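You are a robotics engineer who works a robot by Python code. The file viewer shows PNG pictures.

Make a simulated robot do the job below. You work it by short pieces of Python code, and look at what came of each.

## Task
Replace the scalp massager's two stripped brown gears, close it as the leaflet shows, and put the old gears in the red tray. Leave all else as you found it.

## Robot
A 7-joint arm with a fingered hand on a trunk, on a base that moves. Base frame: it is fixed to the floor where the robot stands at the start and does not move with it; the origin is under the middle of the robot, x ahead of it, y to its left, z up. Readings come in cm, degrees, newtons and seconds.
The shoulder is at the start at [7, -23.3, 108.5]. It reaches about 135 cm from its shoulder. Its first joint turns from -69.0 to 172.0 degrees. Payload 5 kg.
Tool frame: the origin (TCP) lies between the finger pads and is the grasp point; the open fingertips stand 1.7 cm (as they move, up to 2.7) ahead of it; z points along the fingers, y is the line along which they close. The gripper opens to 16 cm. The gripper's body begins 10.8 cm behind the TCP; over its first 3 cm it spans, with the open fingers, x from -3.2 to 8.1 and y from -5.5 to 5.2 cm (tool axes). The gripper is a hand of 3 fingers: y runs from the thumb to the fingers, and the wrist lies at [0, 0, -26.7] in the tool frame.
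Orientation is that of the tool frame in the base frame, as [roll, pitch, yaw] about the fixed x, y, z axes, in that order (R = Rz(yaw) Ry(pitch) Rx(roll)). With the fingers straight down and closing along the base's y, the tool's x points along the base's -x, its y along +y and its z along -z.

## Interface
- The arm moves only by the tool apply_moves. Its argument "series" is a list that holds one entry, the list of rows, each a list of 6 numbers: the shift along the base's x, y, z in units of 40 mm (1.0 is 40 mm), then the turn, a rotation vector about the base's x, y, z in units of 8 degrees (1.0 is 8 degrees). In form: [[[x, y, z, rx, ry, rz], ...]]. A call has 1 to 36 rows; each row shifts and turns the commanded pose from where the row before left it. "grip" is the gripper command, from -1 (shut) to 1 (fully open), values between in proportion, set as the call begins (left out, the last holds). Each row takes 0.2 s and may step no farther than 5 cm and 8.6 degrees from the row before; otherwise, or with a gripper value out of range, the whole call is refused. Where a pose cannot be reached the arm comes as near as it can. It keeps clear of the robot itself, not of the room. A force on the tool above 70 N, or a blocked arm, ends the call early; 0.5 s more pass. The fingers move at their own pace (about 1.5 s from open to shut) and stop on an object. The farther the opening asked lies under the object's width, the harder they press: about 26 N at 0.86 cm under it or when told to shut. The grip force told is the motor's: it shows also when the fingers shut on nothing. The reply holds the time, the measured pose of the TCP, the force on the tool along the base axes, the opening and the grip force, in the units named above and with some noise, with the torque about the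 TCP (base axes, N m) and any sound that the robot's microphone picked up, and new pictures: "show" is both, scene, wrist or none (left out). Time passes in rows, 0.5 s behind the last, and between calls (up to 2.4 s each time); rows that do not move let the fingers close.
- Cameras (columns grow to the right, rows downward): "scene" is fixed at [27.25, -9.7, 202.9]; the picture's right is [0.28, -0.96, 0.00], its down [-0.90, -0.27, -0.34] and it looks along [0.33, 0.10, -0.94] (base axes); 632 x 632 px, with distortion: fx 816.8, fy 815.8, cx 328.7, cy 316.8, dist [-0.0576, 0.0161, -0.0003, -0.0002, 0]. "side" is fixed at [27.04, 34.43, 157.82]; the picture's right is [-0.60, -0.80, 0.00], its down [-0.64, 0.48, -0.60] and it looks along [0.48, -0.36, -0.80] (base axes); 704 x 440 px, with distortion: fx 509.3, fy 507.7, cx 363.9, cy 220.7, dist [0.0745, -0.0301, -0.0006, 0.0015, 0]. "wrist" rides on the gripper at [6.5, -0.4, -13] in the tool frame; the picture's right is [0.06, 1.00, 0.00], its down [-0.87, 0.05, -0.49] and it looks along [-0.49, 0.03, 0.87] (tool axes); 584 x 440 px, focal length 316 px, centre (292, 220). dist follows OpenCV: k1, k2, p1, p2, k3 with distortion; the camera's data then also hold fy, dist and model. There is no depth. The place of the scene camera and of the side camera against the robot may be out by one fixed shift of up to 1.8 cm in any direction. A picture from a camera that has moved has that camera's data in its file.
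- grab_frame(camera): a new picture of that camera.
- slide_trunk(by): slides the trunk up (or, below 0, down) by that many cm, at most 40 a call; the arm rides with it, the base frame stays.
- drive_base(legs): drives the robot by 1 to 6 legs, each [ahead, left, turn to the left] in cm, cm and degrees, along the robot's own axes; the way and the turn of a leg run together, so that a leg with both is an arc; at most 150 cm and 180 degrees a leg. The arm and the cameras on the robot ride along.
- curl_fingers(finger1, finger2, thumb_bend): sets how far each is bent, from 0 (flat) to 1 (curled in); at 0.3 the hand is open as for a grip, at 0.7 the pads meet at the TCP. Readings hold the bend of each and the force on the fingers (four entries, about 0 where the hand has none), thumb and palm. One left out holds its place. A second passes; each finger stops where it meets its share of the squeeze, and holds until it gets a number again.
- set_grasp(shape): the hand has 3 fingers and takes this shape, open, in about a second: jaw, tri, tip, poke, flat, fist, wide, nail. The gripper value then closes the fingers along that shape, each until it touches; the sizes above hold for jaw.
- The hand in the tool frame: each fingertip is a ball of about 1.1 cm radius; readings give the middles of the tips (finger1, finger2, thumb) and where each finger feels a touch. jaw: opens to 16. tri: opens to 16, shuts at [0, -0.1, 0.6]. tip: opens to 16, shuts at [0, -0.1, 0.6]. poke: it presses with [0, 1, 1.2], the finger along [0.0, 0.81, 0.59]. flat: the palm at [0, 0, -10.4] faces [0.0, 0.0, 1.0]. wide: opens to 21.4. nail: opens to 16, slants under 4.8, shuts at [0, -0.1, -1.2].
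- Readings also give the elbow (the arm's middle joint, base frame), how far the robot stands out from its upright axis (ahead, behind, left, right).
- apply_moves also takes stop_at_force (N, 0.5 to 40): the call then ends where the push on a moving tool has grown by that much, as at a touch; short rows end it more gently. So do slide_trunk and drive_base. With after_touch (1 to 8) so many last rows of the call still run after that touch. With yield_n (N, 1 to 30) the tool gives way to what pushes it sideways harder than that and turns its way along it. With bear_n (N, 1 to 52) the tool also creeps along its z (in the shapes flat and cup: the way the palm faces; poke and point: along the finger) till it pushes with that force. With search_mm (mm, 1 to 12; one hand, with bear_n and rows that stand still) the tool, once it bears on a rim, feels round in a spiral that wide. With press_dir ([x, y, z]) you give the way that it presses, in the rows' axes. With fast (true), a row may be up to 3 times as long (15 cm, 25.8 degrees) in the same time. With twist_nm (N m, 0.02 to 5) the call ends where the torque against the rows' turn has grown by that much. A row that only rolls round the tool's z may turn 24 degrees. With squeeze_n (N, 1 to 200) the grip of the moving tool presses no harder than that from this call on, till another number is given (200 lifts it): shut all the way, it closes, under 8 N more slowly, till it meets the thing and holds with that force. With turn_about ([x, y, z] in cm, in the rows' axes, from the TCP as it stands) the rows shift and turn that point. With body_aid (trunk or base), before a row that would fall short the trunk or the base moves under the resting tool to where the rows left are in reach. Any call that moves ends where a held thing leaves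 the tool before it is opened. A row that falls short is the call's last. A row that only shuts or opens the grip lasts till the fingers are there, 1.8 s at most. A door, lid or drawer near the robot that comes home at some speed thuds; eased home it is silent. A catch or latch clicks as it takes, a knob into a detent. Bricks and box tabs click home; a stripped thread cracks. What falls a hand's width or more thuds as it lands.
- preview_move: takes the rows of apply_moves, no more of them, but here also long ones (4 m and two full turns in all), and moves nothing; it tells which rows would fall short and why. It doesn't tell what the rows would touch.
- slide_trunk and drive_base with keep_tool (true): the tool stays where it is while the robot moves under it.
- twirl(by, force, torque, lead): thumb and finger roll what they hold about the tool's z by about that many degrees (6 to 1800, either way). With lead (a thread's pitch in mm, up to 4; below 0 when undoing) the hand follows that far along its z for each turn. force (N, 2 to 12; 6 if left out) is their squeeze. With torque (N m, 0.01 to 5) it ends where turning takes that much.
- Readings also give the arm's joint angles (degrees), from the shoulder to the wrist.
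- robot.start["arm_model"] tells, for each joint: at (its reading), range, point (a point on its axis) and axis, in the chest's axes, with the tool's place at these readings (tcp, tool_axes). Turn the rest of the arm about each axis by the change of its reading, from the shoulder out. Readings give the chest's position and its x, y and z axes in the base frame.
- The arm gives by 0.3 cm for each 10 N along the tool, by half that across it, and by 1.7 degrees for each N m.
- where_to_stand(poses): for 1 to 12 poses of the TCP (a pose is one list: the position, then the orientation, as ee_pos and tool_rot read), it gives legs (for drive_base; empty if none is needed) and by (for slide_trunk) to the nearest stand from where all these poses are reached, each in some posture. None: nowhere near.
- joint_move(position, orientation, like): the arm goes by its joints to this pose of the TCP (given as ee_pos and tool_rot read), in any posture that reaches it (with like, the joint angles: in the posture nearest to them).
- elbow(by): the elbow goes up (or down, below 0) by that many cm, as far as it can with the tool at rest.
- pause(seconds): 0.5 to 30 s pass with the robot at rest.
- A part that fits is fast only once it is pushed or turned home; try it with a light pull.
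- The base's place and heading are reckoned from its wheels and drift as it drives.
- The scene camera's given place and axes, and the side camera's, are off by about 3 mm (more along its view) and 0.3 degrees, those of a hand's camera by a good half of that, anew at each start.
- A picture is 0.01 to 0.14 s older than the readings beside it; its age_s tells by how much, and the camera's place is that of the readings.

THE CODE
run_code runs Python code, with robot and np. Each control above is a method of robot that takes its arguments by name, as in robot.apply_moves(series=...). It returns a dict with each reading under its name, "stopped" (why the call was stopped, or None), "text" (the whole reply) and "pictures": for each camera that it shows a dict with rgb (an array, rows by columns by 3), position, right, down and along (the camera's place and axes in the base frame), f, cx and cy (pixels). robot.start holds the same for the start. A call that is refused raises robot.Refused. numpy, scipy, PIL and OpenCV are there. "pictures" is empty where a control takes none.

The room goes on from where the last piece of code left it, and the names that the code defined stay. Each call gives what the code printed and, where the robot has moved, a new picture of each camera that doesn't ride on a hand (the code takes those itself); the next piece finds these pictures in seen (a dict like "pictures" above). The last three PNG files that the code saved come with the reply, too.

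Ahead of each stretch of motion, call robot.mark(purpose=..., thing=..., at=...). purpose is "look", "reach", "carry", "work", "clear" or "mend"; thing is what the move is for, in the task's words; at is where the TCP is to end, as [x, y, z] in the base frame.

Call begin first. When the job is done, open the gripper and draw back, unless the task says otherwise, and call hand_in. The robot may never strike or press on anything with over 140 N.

Request:
begin()

```text
The code runs in /workdir/runs/start0.
t: 0.0
ee_pos: [65.12, -29.05, 106.8]
tool_rot: [179.8, -0.1, -180.0]
ft_force: [0.8, -0.3, 0.2]
ft_torque: [-0.01, 0.05, 0.01]
gripper_width: 15.97
finger_force: 0.0
shape: jaw
bend: [0.3, 0.3, 0.3]
finger forces: [0.1, 0.1, 0.0, 0.0, 0.0, 0.0]
fingertips: [[1.48, 8.99, 0.68], [-1.51, 9.01, 0.7], [-0.05, -9.22, 0.48]]
joint angles: [144.9, 42.9, -123.0, 112.7, -83.7, 37.6, 60.2]
elbow: [33.4, -59.49, 142.43]
trunk travel left (down, up): [-47.5, 46.5]
robot x, y, heading: [-0.06, -0.04, -0.1]
stands out: [71.5, 28.0, 28.0, 69.5]
chest position: [0.36, -0.38, 108.47]
chest axes: [[1.0, 0.0, -0.0035], [0.0, 1.0, 0.0042], [0.0035, -0.0042, 1.0]]
at 0 s; pictures: scene, side
```

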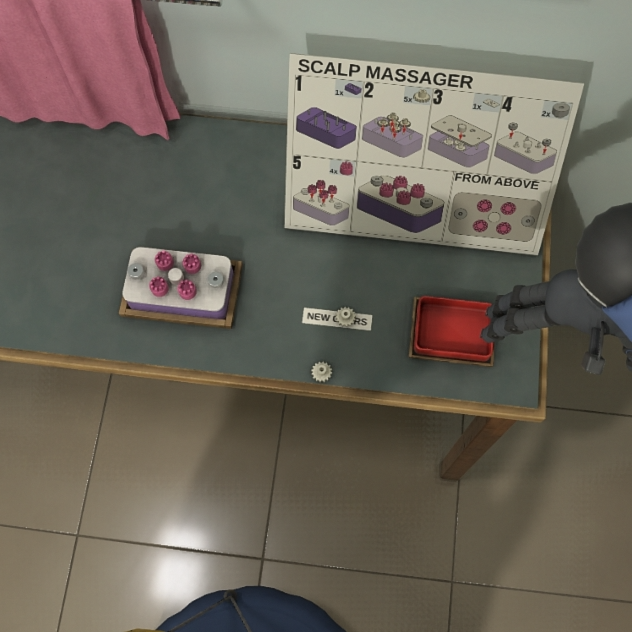

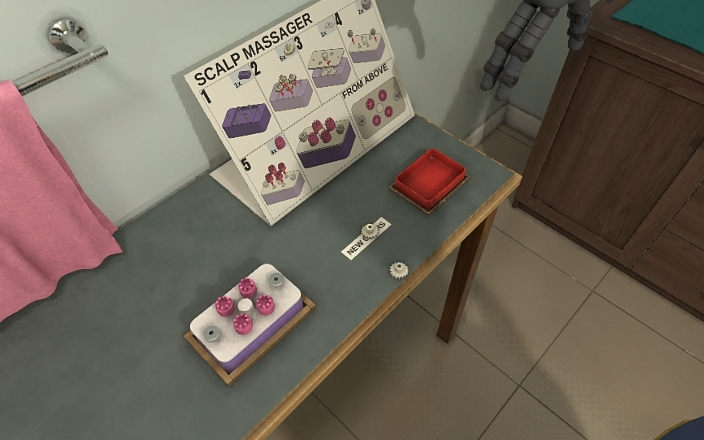

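```python
from PIL import Image
import cv2, json
print(robot.start.keys())
for k,v in robot.start.items():
    if k not in('pictures','text'): print(k, v)
P=robot.start['pictures']
for k,v in P.items():
    print(k,{a:b for a,b in v.items() if a!='rgb'})
def crop(p,box,s,name):
    im=Image.fromarray(p['rgb'] if isinstance(p,dict) else p).crop(box)
    im=im.resize((int(im.width*s),int(im.height*s)),Image.BICUBIC); im.save(name)
crop(P['scene'],(275,45,595,265),4,'a.png')
crop(P['scene'],(105,230,255,340),8,'b.png')
crop(P['side'],(170,0,430,230),4.5,'c.png')
```

```text
dict_keys(['stopped', 'text', 't', 'ee_pos', 'tool_rot', 'ft_force', 'ft_torque', 'gripper_width', 'finger_force', 'shape', 'bend', 'finger forces', 'fingertips', 'joint angles', 'elbow', 'trunk travel left (down, up)', 'robot x, y, heading', 'stands out', 'chest position', 'chest axes', 'pictures', 'arm_model'])
stopped None
t 0.0
ee_pos [65.12, -29.05, 106.8]
tool_rot [179.8, -0.1, -180.0]
ft_force [0.8, -0.3, 0.2]
ft_torque [-0.01, 0.05, 0.01]
gripper_width 15.97
finger_force 0.0
shape jaw
bend [0.3, 0.3, 0.3]
finger forces [0.1, 0.1, 0.0, 0.0, 0.0, 0.0]
fingertips [[1.48, 8.99, 0.68], [-1.51, 9.01, 0.7], [-0.05, -9.22, 0.48]]
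joint angles [144.9, 42.9, -123.0, 112.7, -83.7, 37.6, 60.2]
elbow [33.4, -59.49, 142.43]
trunk travel left (down, up) [-47.5, 46.5]
robot x, y, heading [-0.06, -0.04, -0.1]
stands out [71.5, 28.0, 28.0, 69.5]
chest position [0.36, -0.38, 108.47]
chest axes [[1.0, 0.0, -0.0035], [0.0, 1.0, 0.0042], [0.0035, -0.0042, 1.0]]
arm_model {'at': [144.93, 42.93, -122.99, 112.67, -83.71, 37.55, 60.21], 'range': [[-66.0, 170.0], [-23.0, 147.0], [-147.0, 147.0], [2.0, 144.0], [-84.0, 84.0], [-115.0, 115.0], [-172.0, 172.0]], 'point': [[6.62, -14.07, 0.14], [6.62, -22.86, 0.17], [13.67, -34.29, 10.34], [33.04, -58.65, 34.66], [59.04, -24.96, 33.18], [64.07, -27.87, 25.76], [64.11, -27.91, 20.26]], 'axis': [[0.0, -1.0, 0.0042], [0.8205, -0.0024, -0.5717], [0.4186, -0.6785, 0.6036], [-0.4762, 0.402, 0.7821], [0.6843, -0.3892, 0.6167], [0.4967, 0.8679, -0.0035], [0.0062, -0.0075, -1.0]], 'slides': [False, False, False, False, False, False, False], 'tcp': [64.24, -28.07, -0.91], 'tool_axes': [[-1.0, -0.0001, -0.0062], [-0.0001, 1.0, -0.0075], [0.0062, -0.0075, -1.0]]}
scene {'position': array([ 27.25,  -9.7 , 202.9 ]), 'right': array([ 0.2831, -0.9591,  0.    ]), 'down': array([-0.9003, -0.2657, -0.3448]), 'along': array([ 0.3307,  0.0976, -0.9387]), 'f': 816.8, 'cx': 328.7, 'cy': 316.8, 'fy': 815.8, 'dist': array([-0.0576,  0.0161, -0.0003, -0.0002,  0.    ]), 'model': 'radial', 'age_s': 0.037}
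wrist {'position': array([ 58.47, -29.2 , 119.95]), 'right': array([-6.310e-02,  9.981e-01, -6.000e-04]), 'down': array([0.8692, 0.0553, 0.4914]), 'along': array([ 0.4904,  0.0305, -0.8709]), 'f': 315.7, 'cx': 292.0, 'cy': 220.0, 'age_s': 0.043}
side {'position': array([ 27.04,  34.43, 157.82]), 'right': array([-0.5971, -0.8022,  0.    ]), 'down': array([-0.6431,  0.4787, -0.5977]), 'along': array([ 0.4794, -0.3569, -0.8017]), 'f': 509.3, 'cx': 363.9, 'cy': 220.7, 'fy': 507.7, 'dist': array([ 0.0745, -0.0301, -0.0006,  0.0015,  0.    ]), 'model': 'radial', 'age_s': 0.045}
at 0 s; pictures: a.png, b.png, c.png
```

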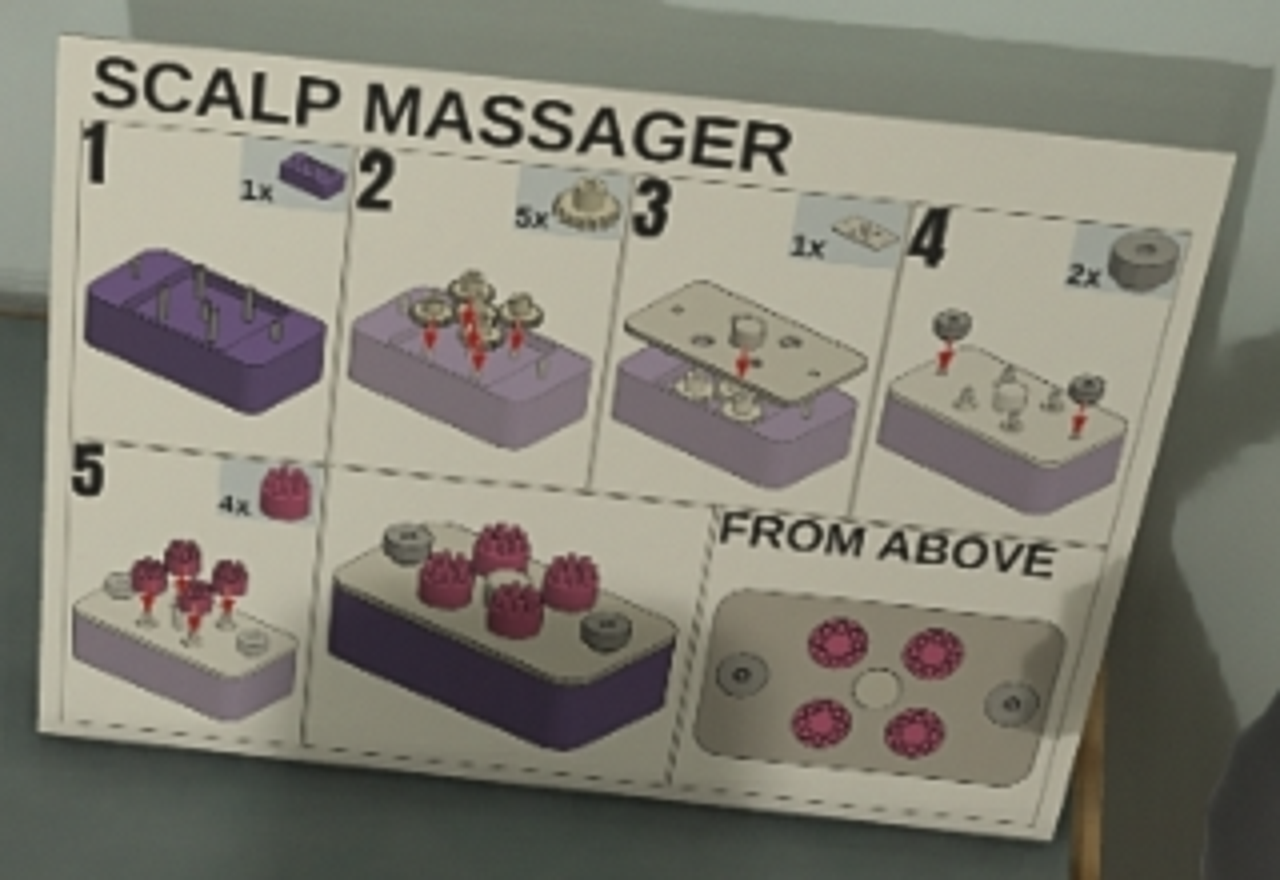

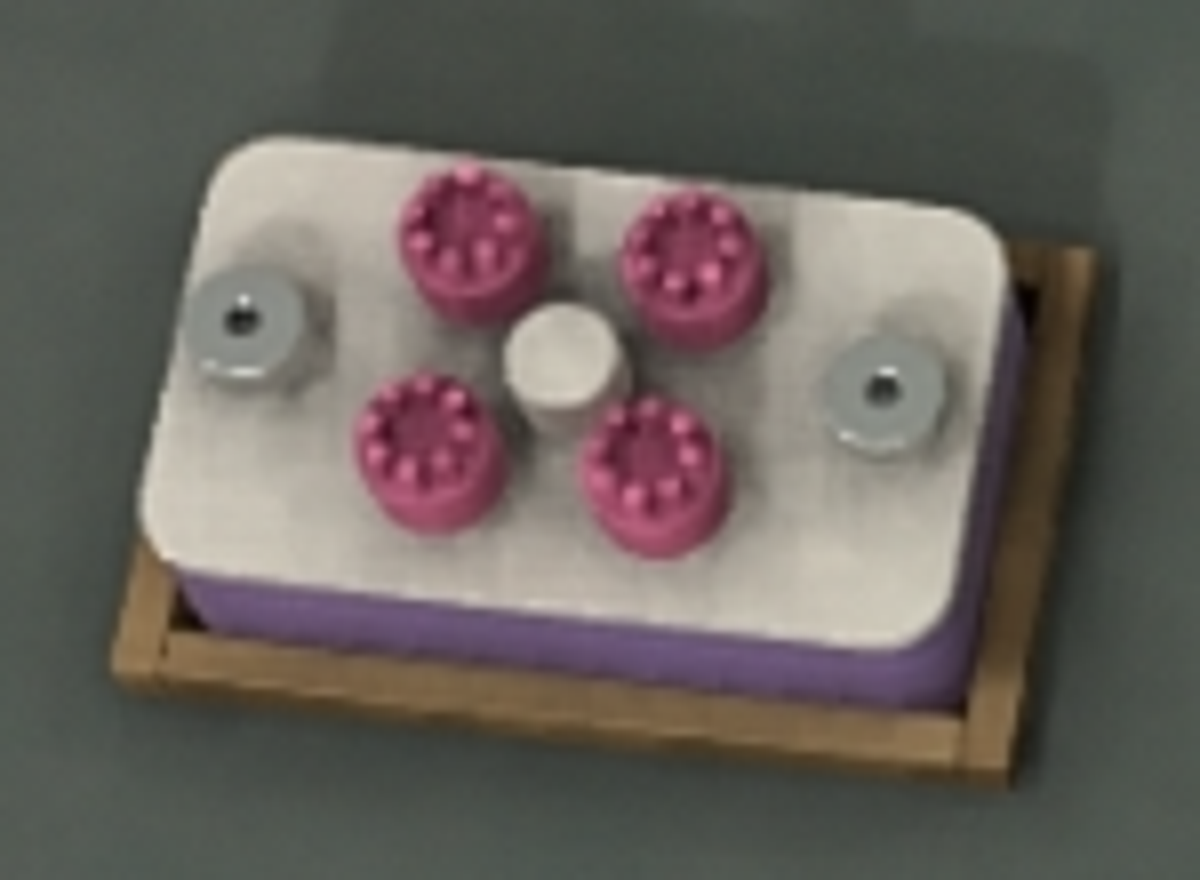

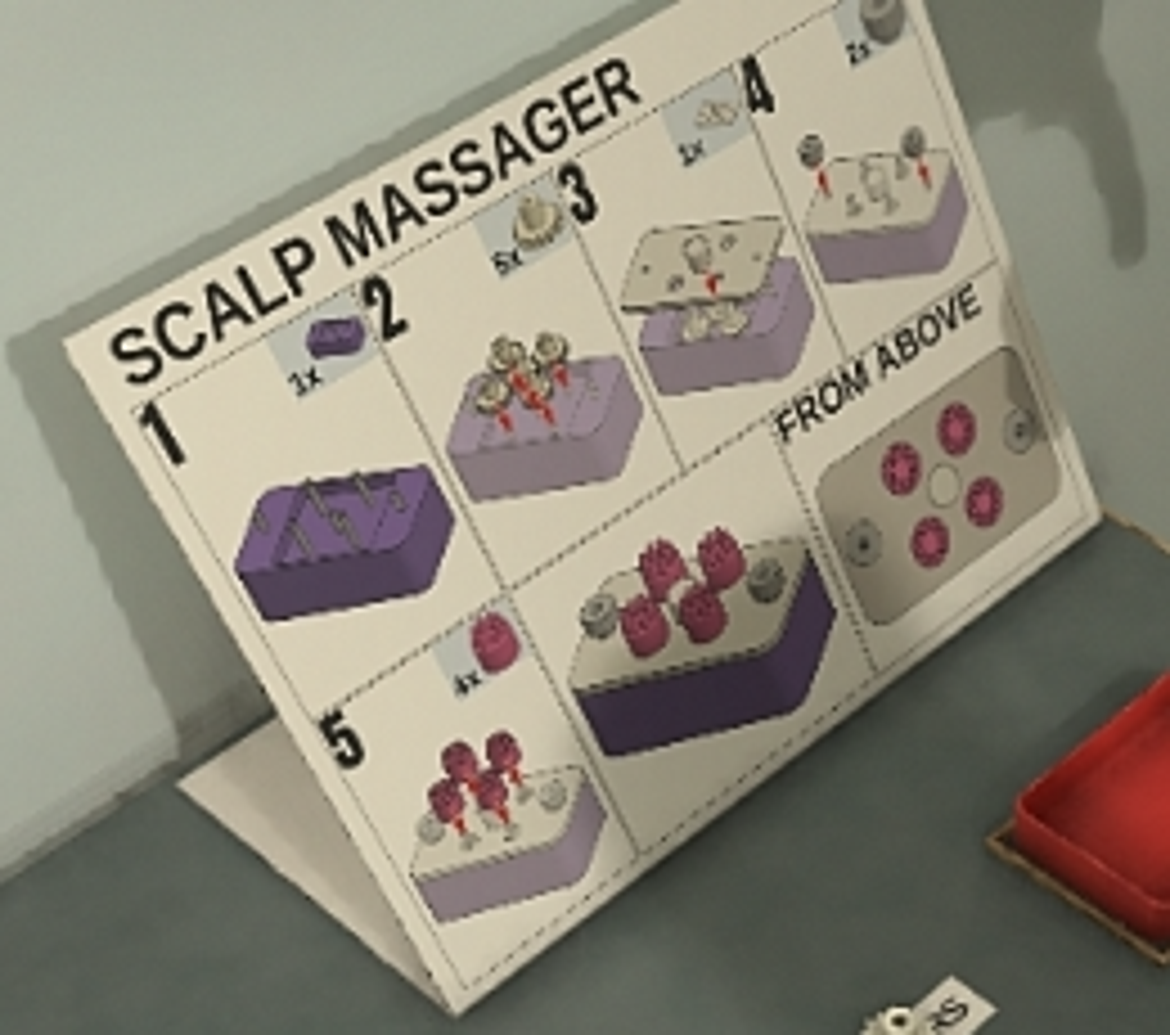

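```python
def avg(cam,n=8):
    fr=[robot.grab_frame(camera=cam) for _ in range(n)]
    ps=[f['pictures'][cam] for f in fr]
    p=dict(ps[-1]); p['rgb']=np.clip(np.mean([q['rgb'].astype(float) for q in ps],0)+.5,0,255).astype(np.uint8)
    return p
r=robot.grab_frame(camera='scene'); print(r.keys(), r['text'])
S0=avg('scene'); D0=avg('side'); W0=avg('wrist',3)
def camR(p): return np.array([p['right'],p['down'],p['along']],float)
def Kd(p):
    K=np.array([[p['f'],0,p['cx']],[0,p.get('fy',p['f']),p['cy']],[0,0,1.]])
    return K,np.array(p.get('dist',np.zeros(5)),float)
def ray(p,uv):
    K,d=Kd(p)
    n=cv2.undistortPoints(np.array(uv,float).reshape(-1,1,2),K,d).reshape(2)
    v=camR(p).T@np.array([n[0],n[1],1.]); return v/np.linalg.norm(v)
def proj(p,X):
    K,d=Kd(p); X=np.array(X,float).reshape(-1,3)
    Y=(X-p['position'])@camR(p).T
    uv,_=cv2.projectPoints(Y,np.zeros(3),np.zeros(3),K,d); return uv.reshape(-1,2).squeeze()
def onz(p,uv,z):
    v=ray(p,uv); return p['position']+v*(z-p['position'][2])/v[2]
def tri(obs):
    A=np.zeros((3,3));b=np.zeros(3)
    for p,uv in obs:
        v=ray(p,uv);M=np.eye(3)-np.outer(v,v);A+=M;b+=M@p['position']
    X=np.linalg.solve(A,b)
    return X,[np.round(proj(p,X)-uv,2) for p,uv in obs]
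crop(D0,(175,250,325,390),8,'a.png')
crop(D0,(325,135,485,295),7,'b.png')
crop(S0,(290,280,510,395),6,'c.png')
```

```text
dict_keys(['stopped', 'text', 'taken', 'pictures']) taken
at 0 s; pictures: a.png, b.png, c.png
```

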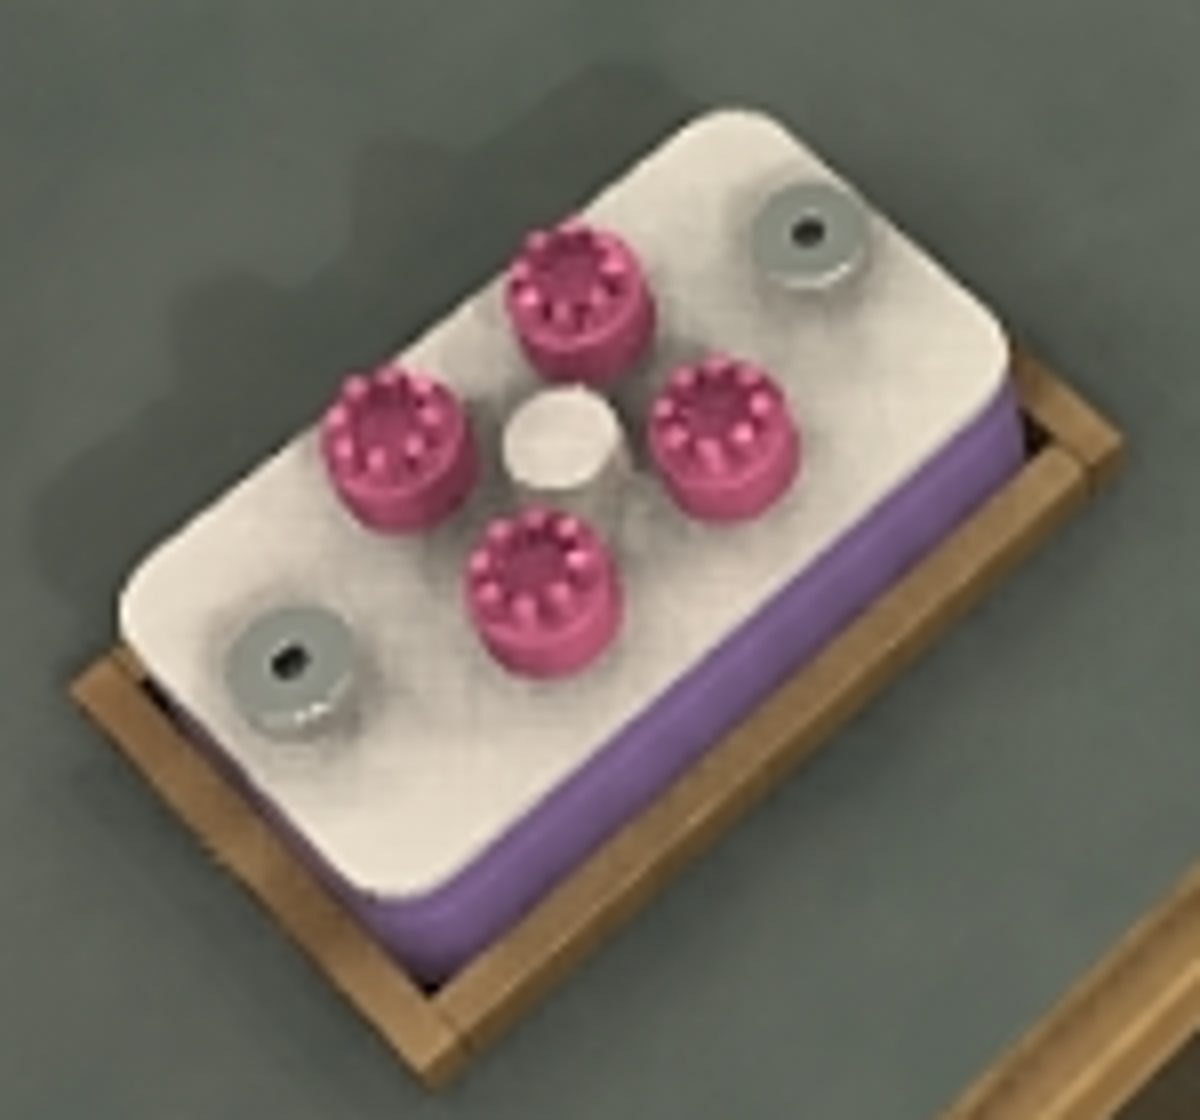

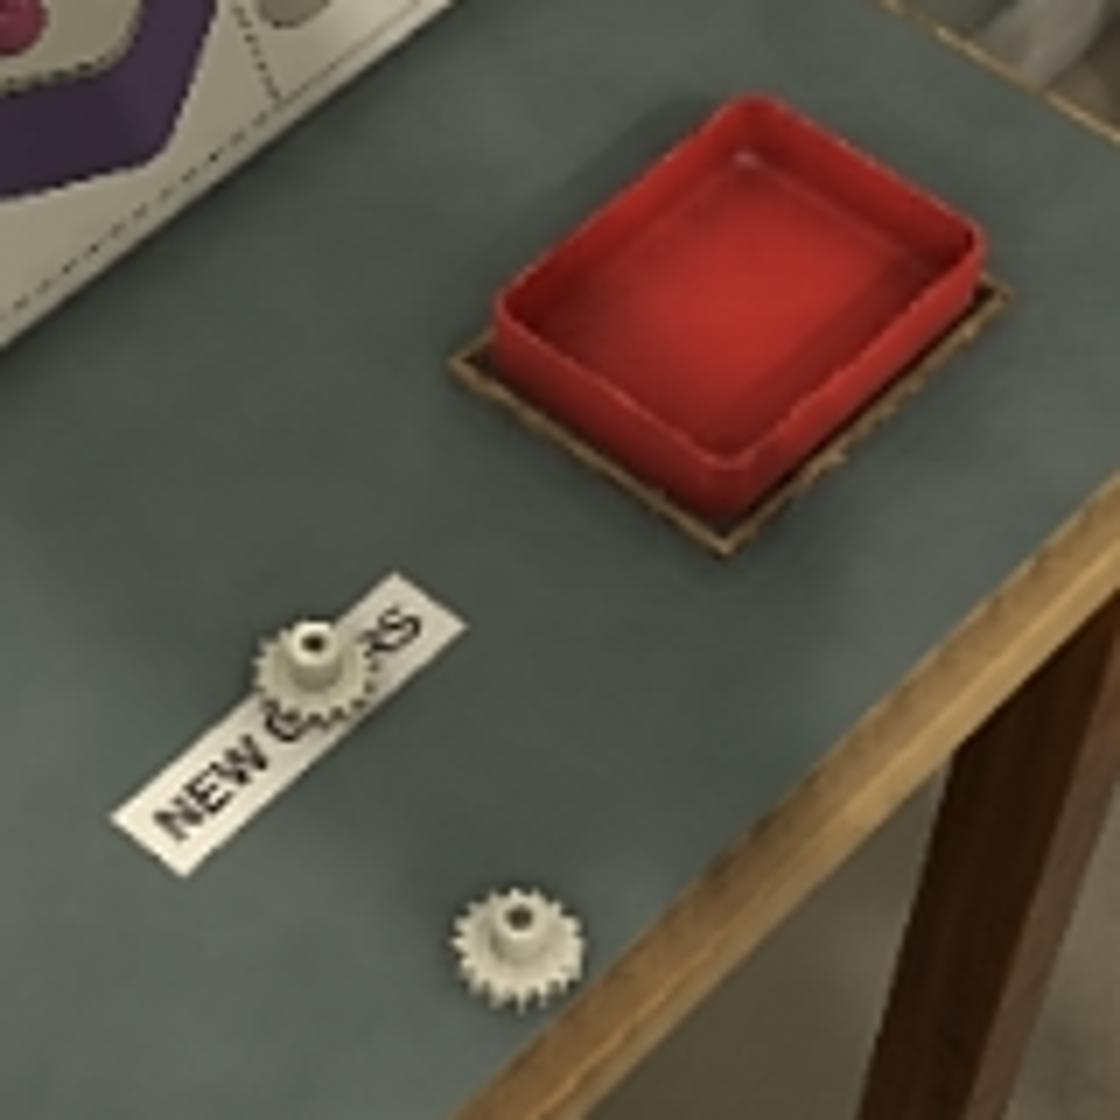

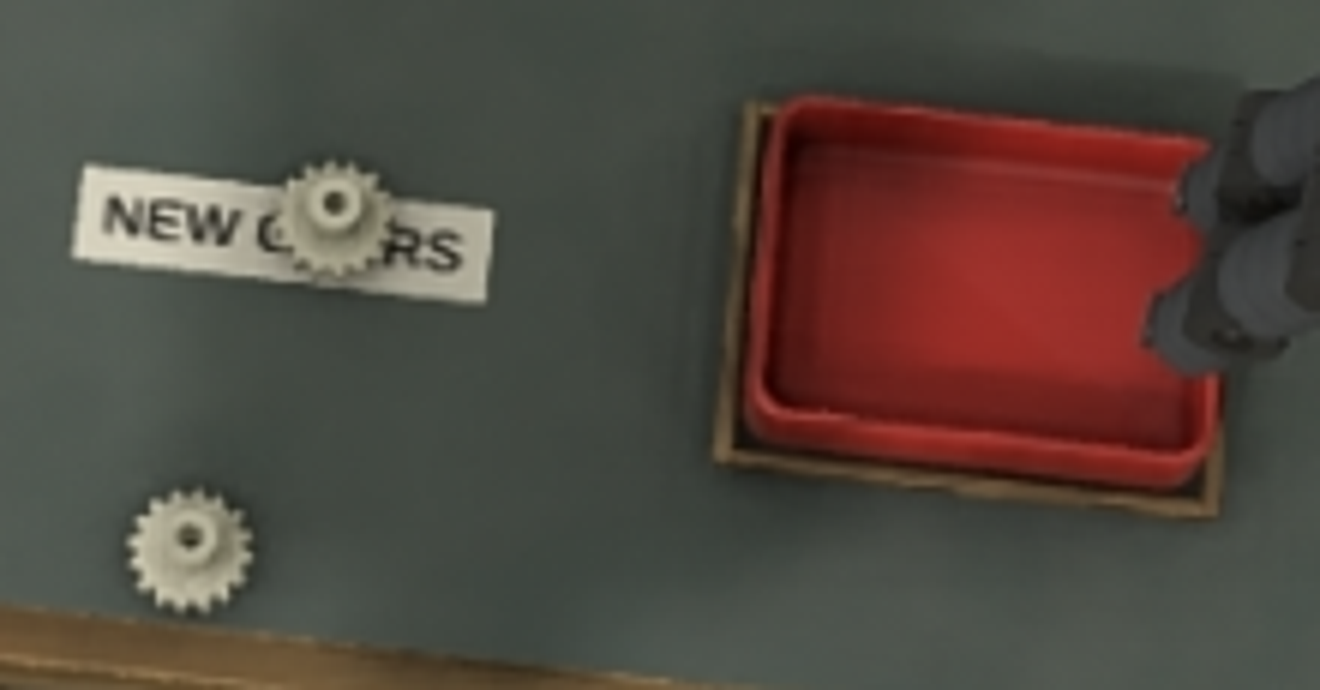

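```python
def c2p(box,s,xy): return np.array([box[0]+xy[0]/s-0.5, box[1]+xy[1]/s-0.5])
sb=lambda x,y:c2p((105,230),8,(x,y)); da=lambda x,y:c2p((175,250),8,(x,y))
sc=lambda x,y:c2p((290,280),6,(x,y)); db=lambda x,y:c2p((325,135),7,(x,y))
pts={'nutL':(sb(241,319),da(289,661)),'nutR':(sb(882,389),da(808,232)),'knob':(sb(562,355),da(561,437)),
'hFL':(sb(465,220),da(383,418)),'hFR':(sb(686,243),da(567,273)),'hNL':(sb(423,428),da(531,560)),'hNR':(sb(648,452),da(715,403)),
'g1':(sc(334,203),db(314,642)),'g2':(sc(190,537),db(518,918)),
'lab1':(sc(86,163),db(108,820)),'lab2':(sc(495,210),db(396,571)),'lab3':(sc(487,303),db(469,626)),'lab4':(sc(73,256),db(185,878)),
'frNL':(sb(112,670),da(432,1070)),'frNR':(sb(1012,770),da(1125,437)),'trayNL':(sc(714,459),db(726,553)),'trayNR':(sc(1220,515),db(1013,293))}
T={}
for k,(a,b) in pts.items():
    X,e=tri([(S0,a),(D0,b)]);T[k]=X;print(k,X.round(2),e)
Image.fromarray(W0['rgb']).resize((1168,880)).save('a.png')
crop(S0,(285,65,435,230),7,'b.png')
crop(S0,(420,80,580,255),7,'c.png')
```

```text
nutL [67.09 33.54 86.23] [array([0.39, 1.72]), array([-1.56, -0.93])]
nutR [69.24 21.05 86.27] [array([0.27, 1.54]), array([-1.22, -0.82])]
knob [68.14 27.24 86.29] [array([0.32, 1.63]), array([-1.37, -0.88])]
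hFL [70.08 29.84 87.03] [array([0.32, 1.32]), array([-1.16, -0.69])]
hFR [70.77 25.49 87.12] [array([0.33, 1.49]), array([-1.25, -0.78])]
hNL [65.65 29.01 87.19] [array([0.29, 1.49]), array([-1.28, -0.83])]
hNR [66.34 24.63 87.4 ] [array([0.25, 1.45]), array([-1.19, -0.79])]
g1 [71.11  0.51 81.67] [array([0.1 , 0.94]), array([-0.62, -0.47])]
g2 [61.25  1.55 81.61] [array([0.02, 0.91]), array([-0.6 , -0.49])]
lab1 [71.04  7.39 79.51] [array([0.15, 1.38]), array([-0.96, -0.71])]
lab2 [72.75 -3.54 79.9 ] [array([0.1 , 1.11]), array([-0.72, -0.55])]
lab3 [70.17 -4.03 79.78] [array([0.09, 1.24]), array([-0.8 , -0.62])]
lab4 [68.28  6.9  79.73] [array([0.13, 1.58]), array([-1.09, -0.83])]
frNL [60.8  35.03 81.38] [array([0.3 , 2.34]), array([-2.01, -1.43])]
frNR [64.1  17.28 81.02] [array([0.14, 1.63]), array([-1.21, -0.92])]
trayNL [ 67.5  -10.89  80.44] [array([0.04, 0.9 ]), array([-0.55, -0.44])]
trayNR [ 69.91 -24.    80.08] [array([0.02, 0.65]), array([-0.37, -0.3 ])]
at 0 s; pictures: a.png, b.png, c.png
```

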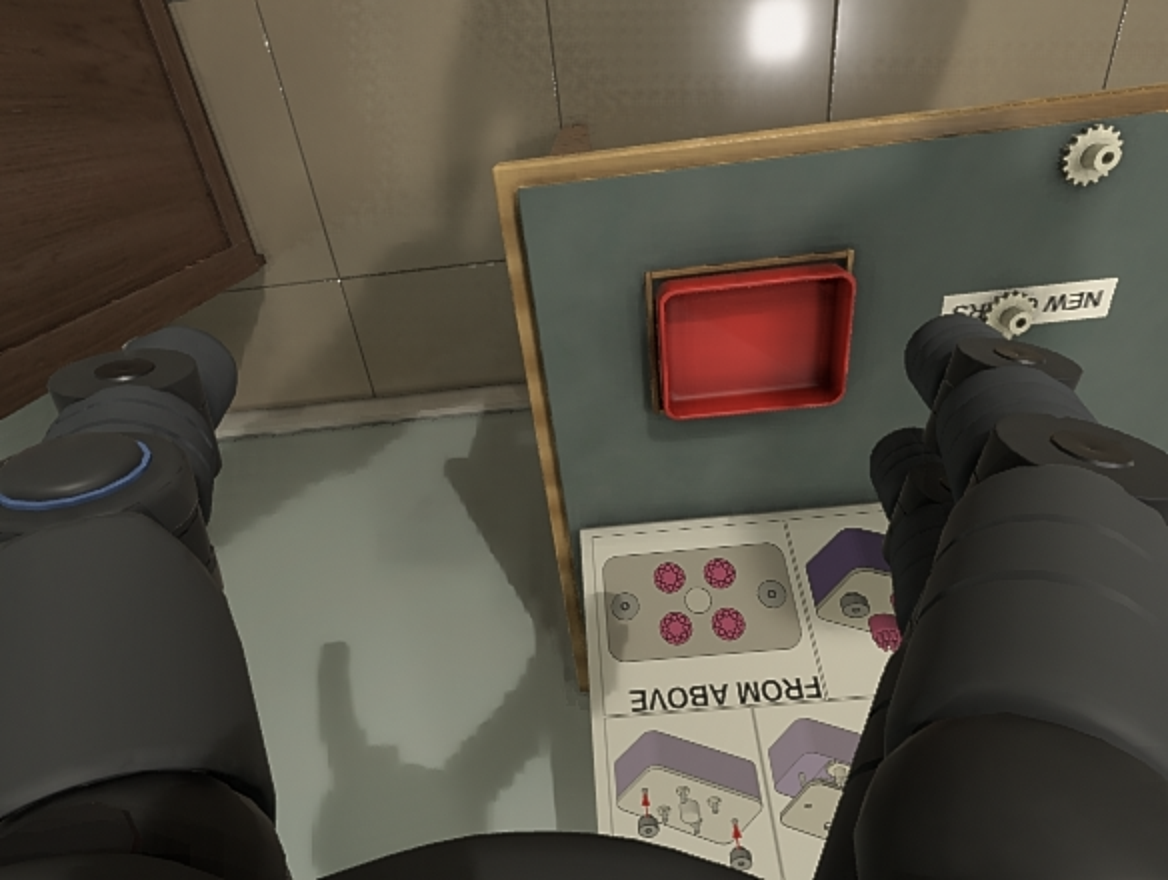

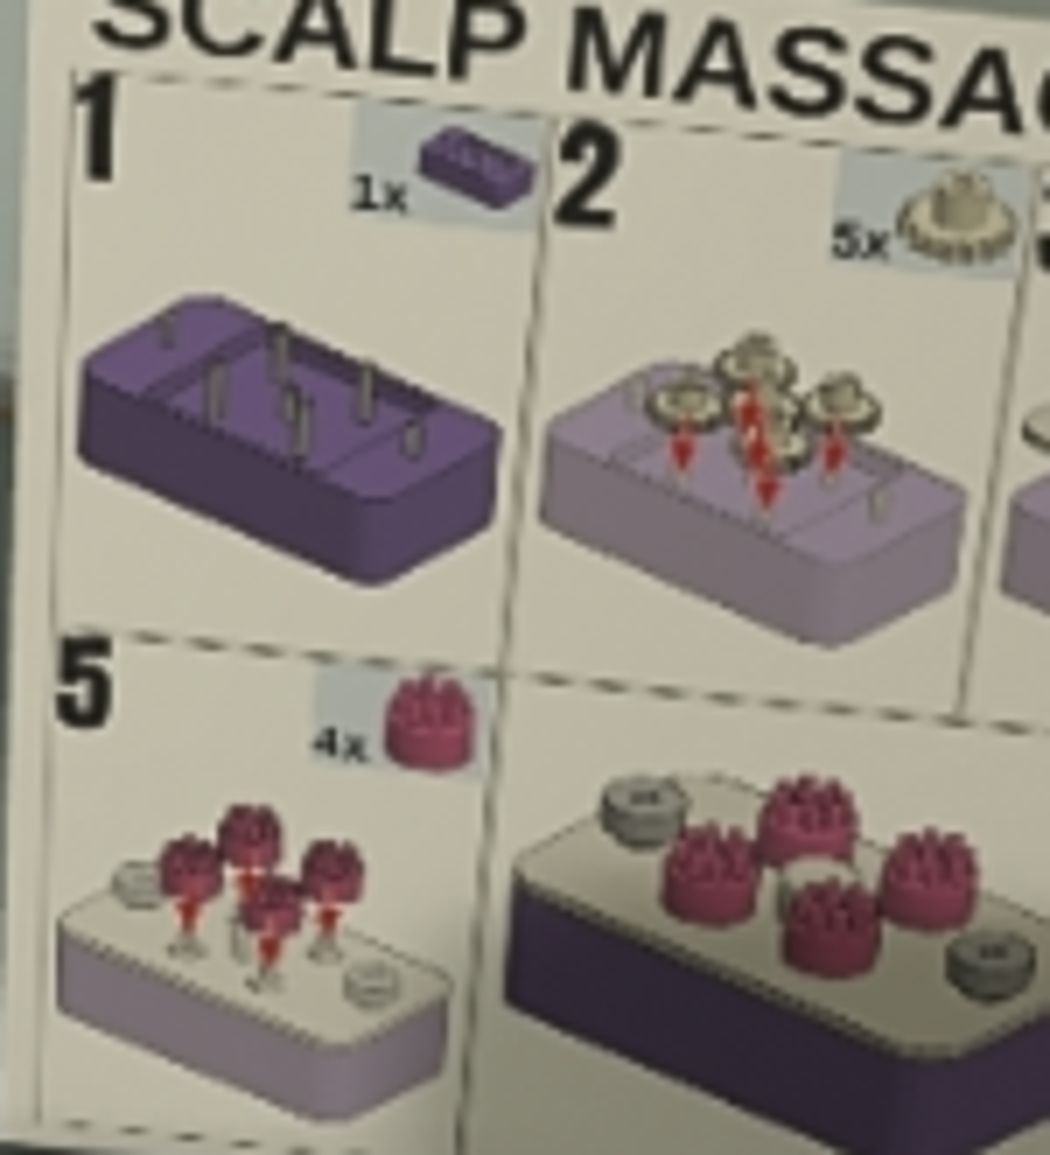

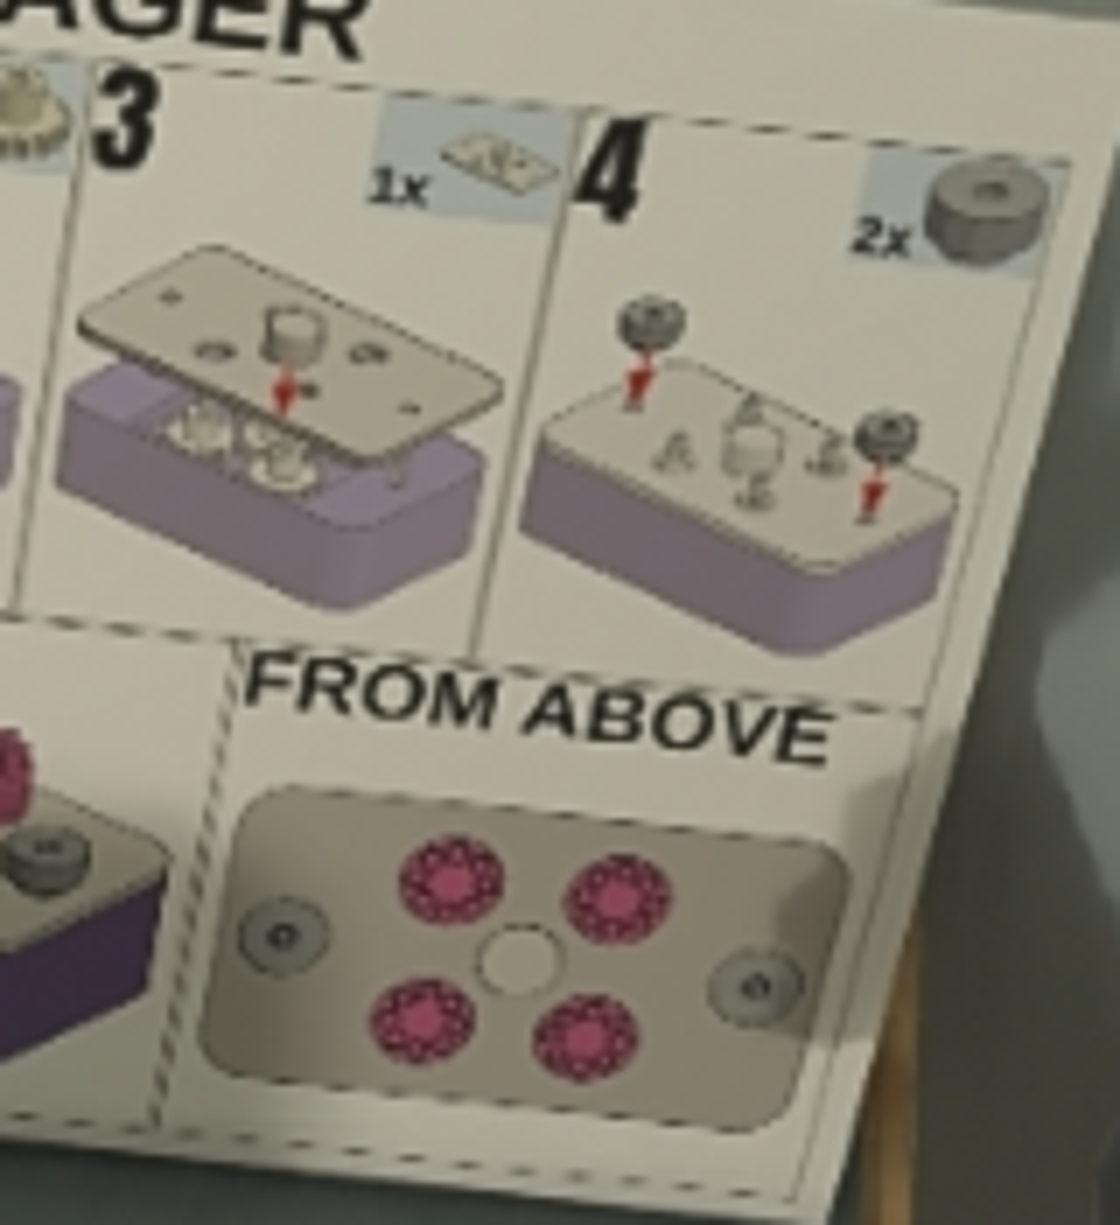

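```python
W0=avg('wrist',6)
print({a:b for a,b in W0.items() if a!='rgb'})
crop(W0,(455,50,575,180),9,'a.png')
crop(W0,(310,110,440,220),9,'b.png')
r=robot.start
print(robot.preview_move(series=[[[0.75,14,-3,0,0,0]]])['text'])
```

```text
{'position': array([ 58.47, -29.2 , 119.95]), 'right': array([-6.310e-02,  9.981e-01, -6.000e-04]), 'down': array([0.8692, 0.0553, 0.4914]), 'along': array([ 0.4904,  0.0305, -0.8709]), 'f': 315.7, 'cx': 292.0, 'cy': 220.0, 'age_s': 0.043}
every row is in reach
fingertips at the last pose, as now bent (base frame): [[66.4, 36.1, 94.2], [69.4, 36.1, 94.2], [67.9, 17.9, 94.4]]
at 0 s; pictures: scene, side, a.png, b.png
```

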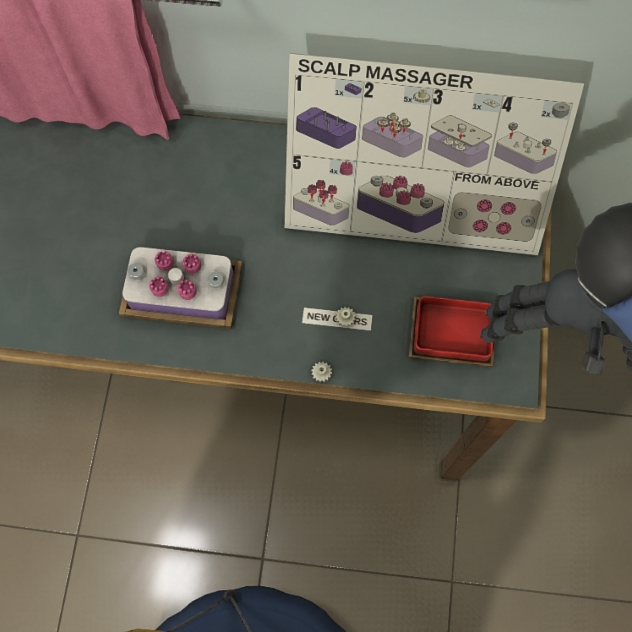

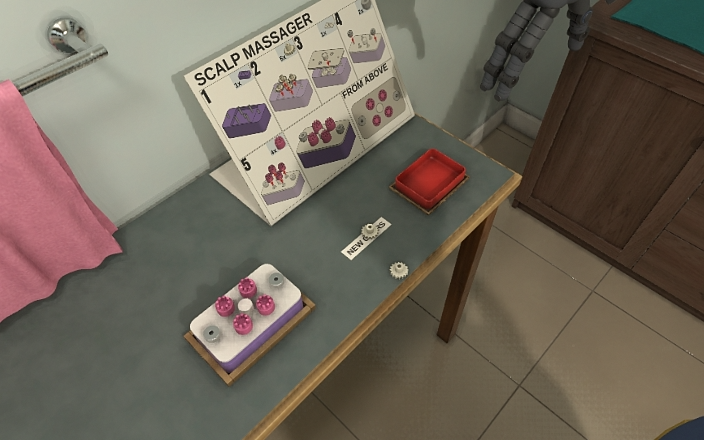

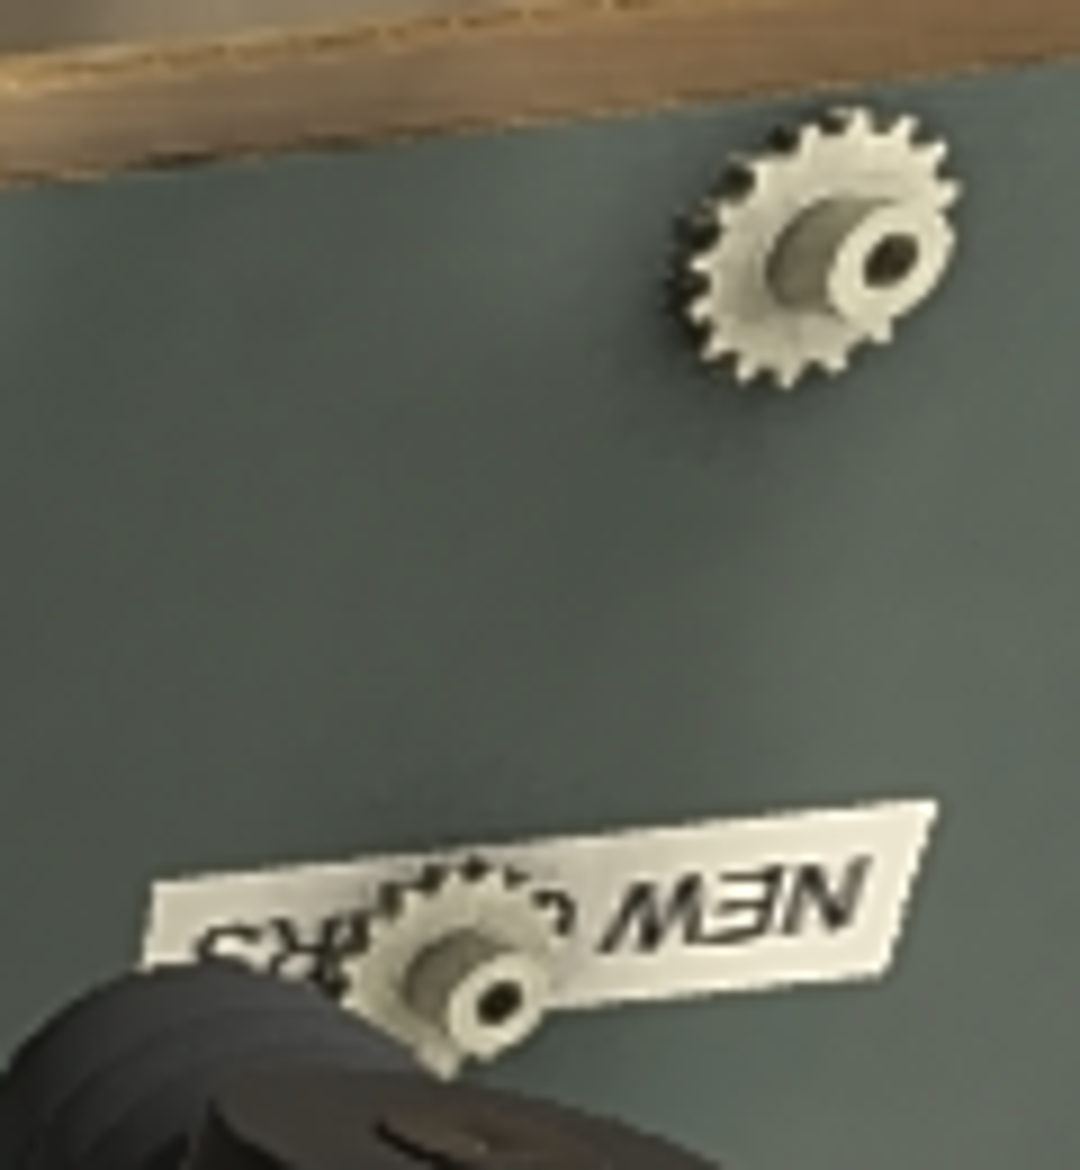

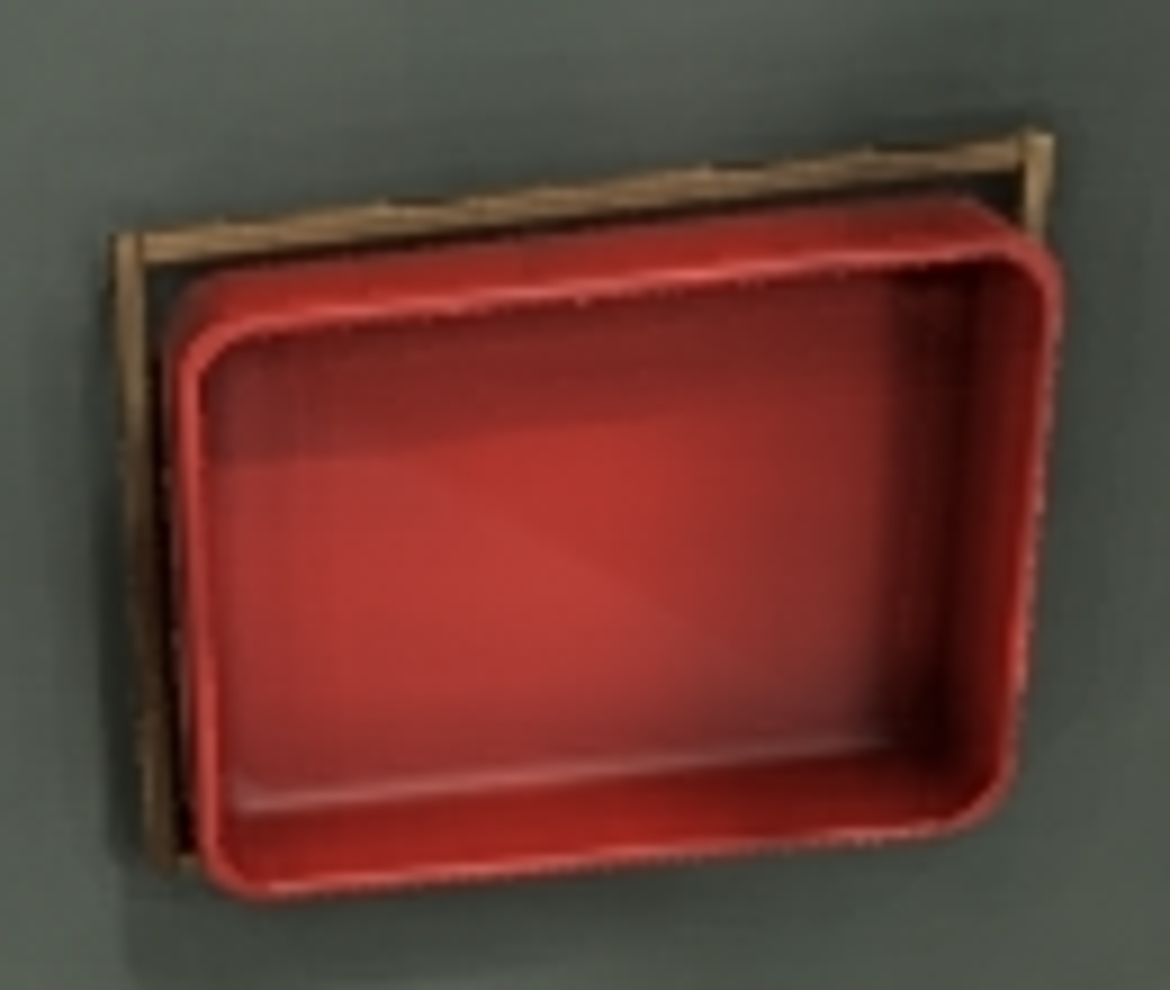

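```python
wa=lambda x,y:c2p((455,50),9,(x,y)); wb=lambda x,y:c2p((310,110),9,(x,y))
wp={'g2':wa(889,259),'g1':wa(498,1002),'lab4':wa(940,798),'lab1':wa(886,976),'lab3':wa(153,882),'trayNL':wb(1056,132),'trayNR':wb(112,234)}
for k,uv in wp.items():
    print(k,T[k].round(2),(onz(W0,uv,T[k][2])-T[k]).round(2), ray(W0,uv).round(2))
# table outline
for n,uv in {'frontL':(0,349),'frontR':(541,407),'backmid':(230,118),'towel':(165,140),'towel2':(60,130),'leafL':(285,228),'leafR':(541,254)}.items():
    print(n,onz(S0,uv,79.8).round(1))
print('tray',onz(S0,(455,330),80.5))
for n,xy in {'lidFL':(230,130),'lidFR':(1020,215),'lidNR':(945,655),'lidNL':(130,560)}.items(): print(n,onz(S0,sb(*xy),84.8).round(2))
```

```text
g2 [61.25  1.55 81.61] [-1.1  -1.55  0.  ] [ 0.03  0.61 -0.8 ]
g1 [71.11  0.51 81.67] [-1.36 -1.55  0.  ] [ 0.23  0.58 -0.78]
lab4 [68.28  6.9  79.73] [-1.29 -1.47  0.  ] [ 0.16  0.64 -0.75]
lab1 [71.04  7.39 79.51] [-1.39 -1.3   0.  ] [ 0.2   0.64 -0.74]
lab3 [70.17 -4.03 79.78] [-1.29 -1.28  0.  ] [ 0.22  0.5  -0.84]
trayNL [ 67.5  -10.89  80.44] [-1.3  -1.27  0.  ] [ 0.18  0.39 -0.9 ]
trayNR [ 69.91 -24.    80.08] [-1.43 -0.81  0.  ] [ 0.24  0.11 -0.96]
frontL [50.5 51.9 79.8]
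frontR [ 65.6 -32.7  79.8]
backmid [101.7  30.5  79.8]
towel [94.2 40.  79.8]
towel2 [91.  58.7 79.8]
leafL [83.8 14.6 79.8]
leafR [ 91.3 -27.5  79.8]
tray [ 73.90656589 -16.85926547  80.5       ]
lidFL [71.63 35.94 84.8 ]
lidFR [74.31 20.17 84.8 ]
lidNR [65.07 18.56 84.8 ]
lidNL [62.44 34.47 84.8 ]
at 0 s; pictures: none, as the robot has not moved
```

```python
from scipy.spatial.transform import Rotation as Rot
SH=np.array([-1.1,-0.75,-0.95])
robot.mark(purpose='reach',thing='pink head of the scalp massager',at=[65.2,23.9,85.5])
r=robot.set_grasp(shape='tip'); print(r['text'])
W=robot.grab_frame(camera='wrist')['pictures']['wrist']
Image.fromarray(W['rgb']).resize((1168,880)).save('a.png')
```

```text
t: 0.9
ee_pos: [64.97, -29.15, 106.72]
tool_rot: [179.8, -0.1, -180.0]
ft_force: [-0.9, 0.1, 0.9]
ft_torque: [-0.03, 0.04, -0.03]
gripper_width: 15.97
finger_force: 0.0
shape: tip
bend: [0.3, 0.3, 0.3]
finger forces: [0.1, 0.1, 0.0, 0.0, 0.1, 0.0]
fingertips: [[1.48, 8.99, 0.68], [-1.51, 9.01, 0.7], [-0.05, -9.22, 0.48]]
joint angles: [144.9, 43.0, -123.0, 112.7, -83.7, 37.6, 60.2]
elbow: [33.4, -59.49, 142.43]
trunk travel left (down, up): [-47.5, 46.5]
robot x, y, heading: [-0.06, -0.04, -0.1]
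stands out: [71.5, 28.0, 28.0, 69.5]
chest position: [0.36, -0.38, 108.47]
chest axes: [[1.0, 0.0, -0.0035], [0.0, 1.0, 0.0042], [0.0035, -0.0042, 1.0]]
at 1 s; pictures: scene, side, a.png
```

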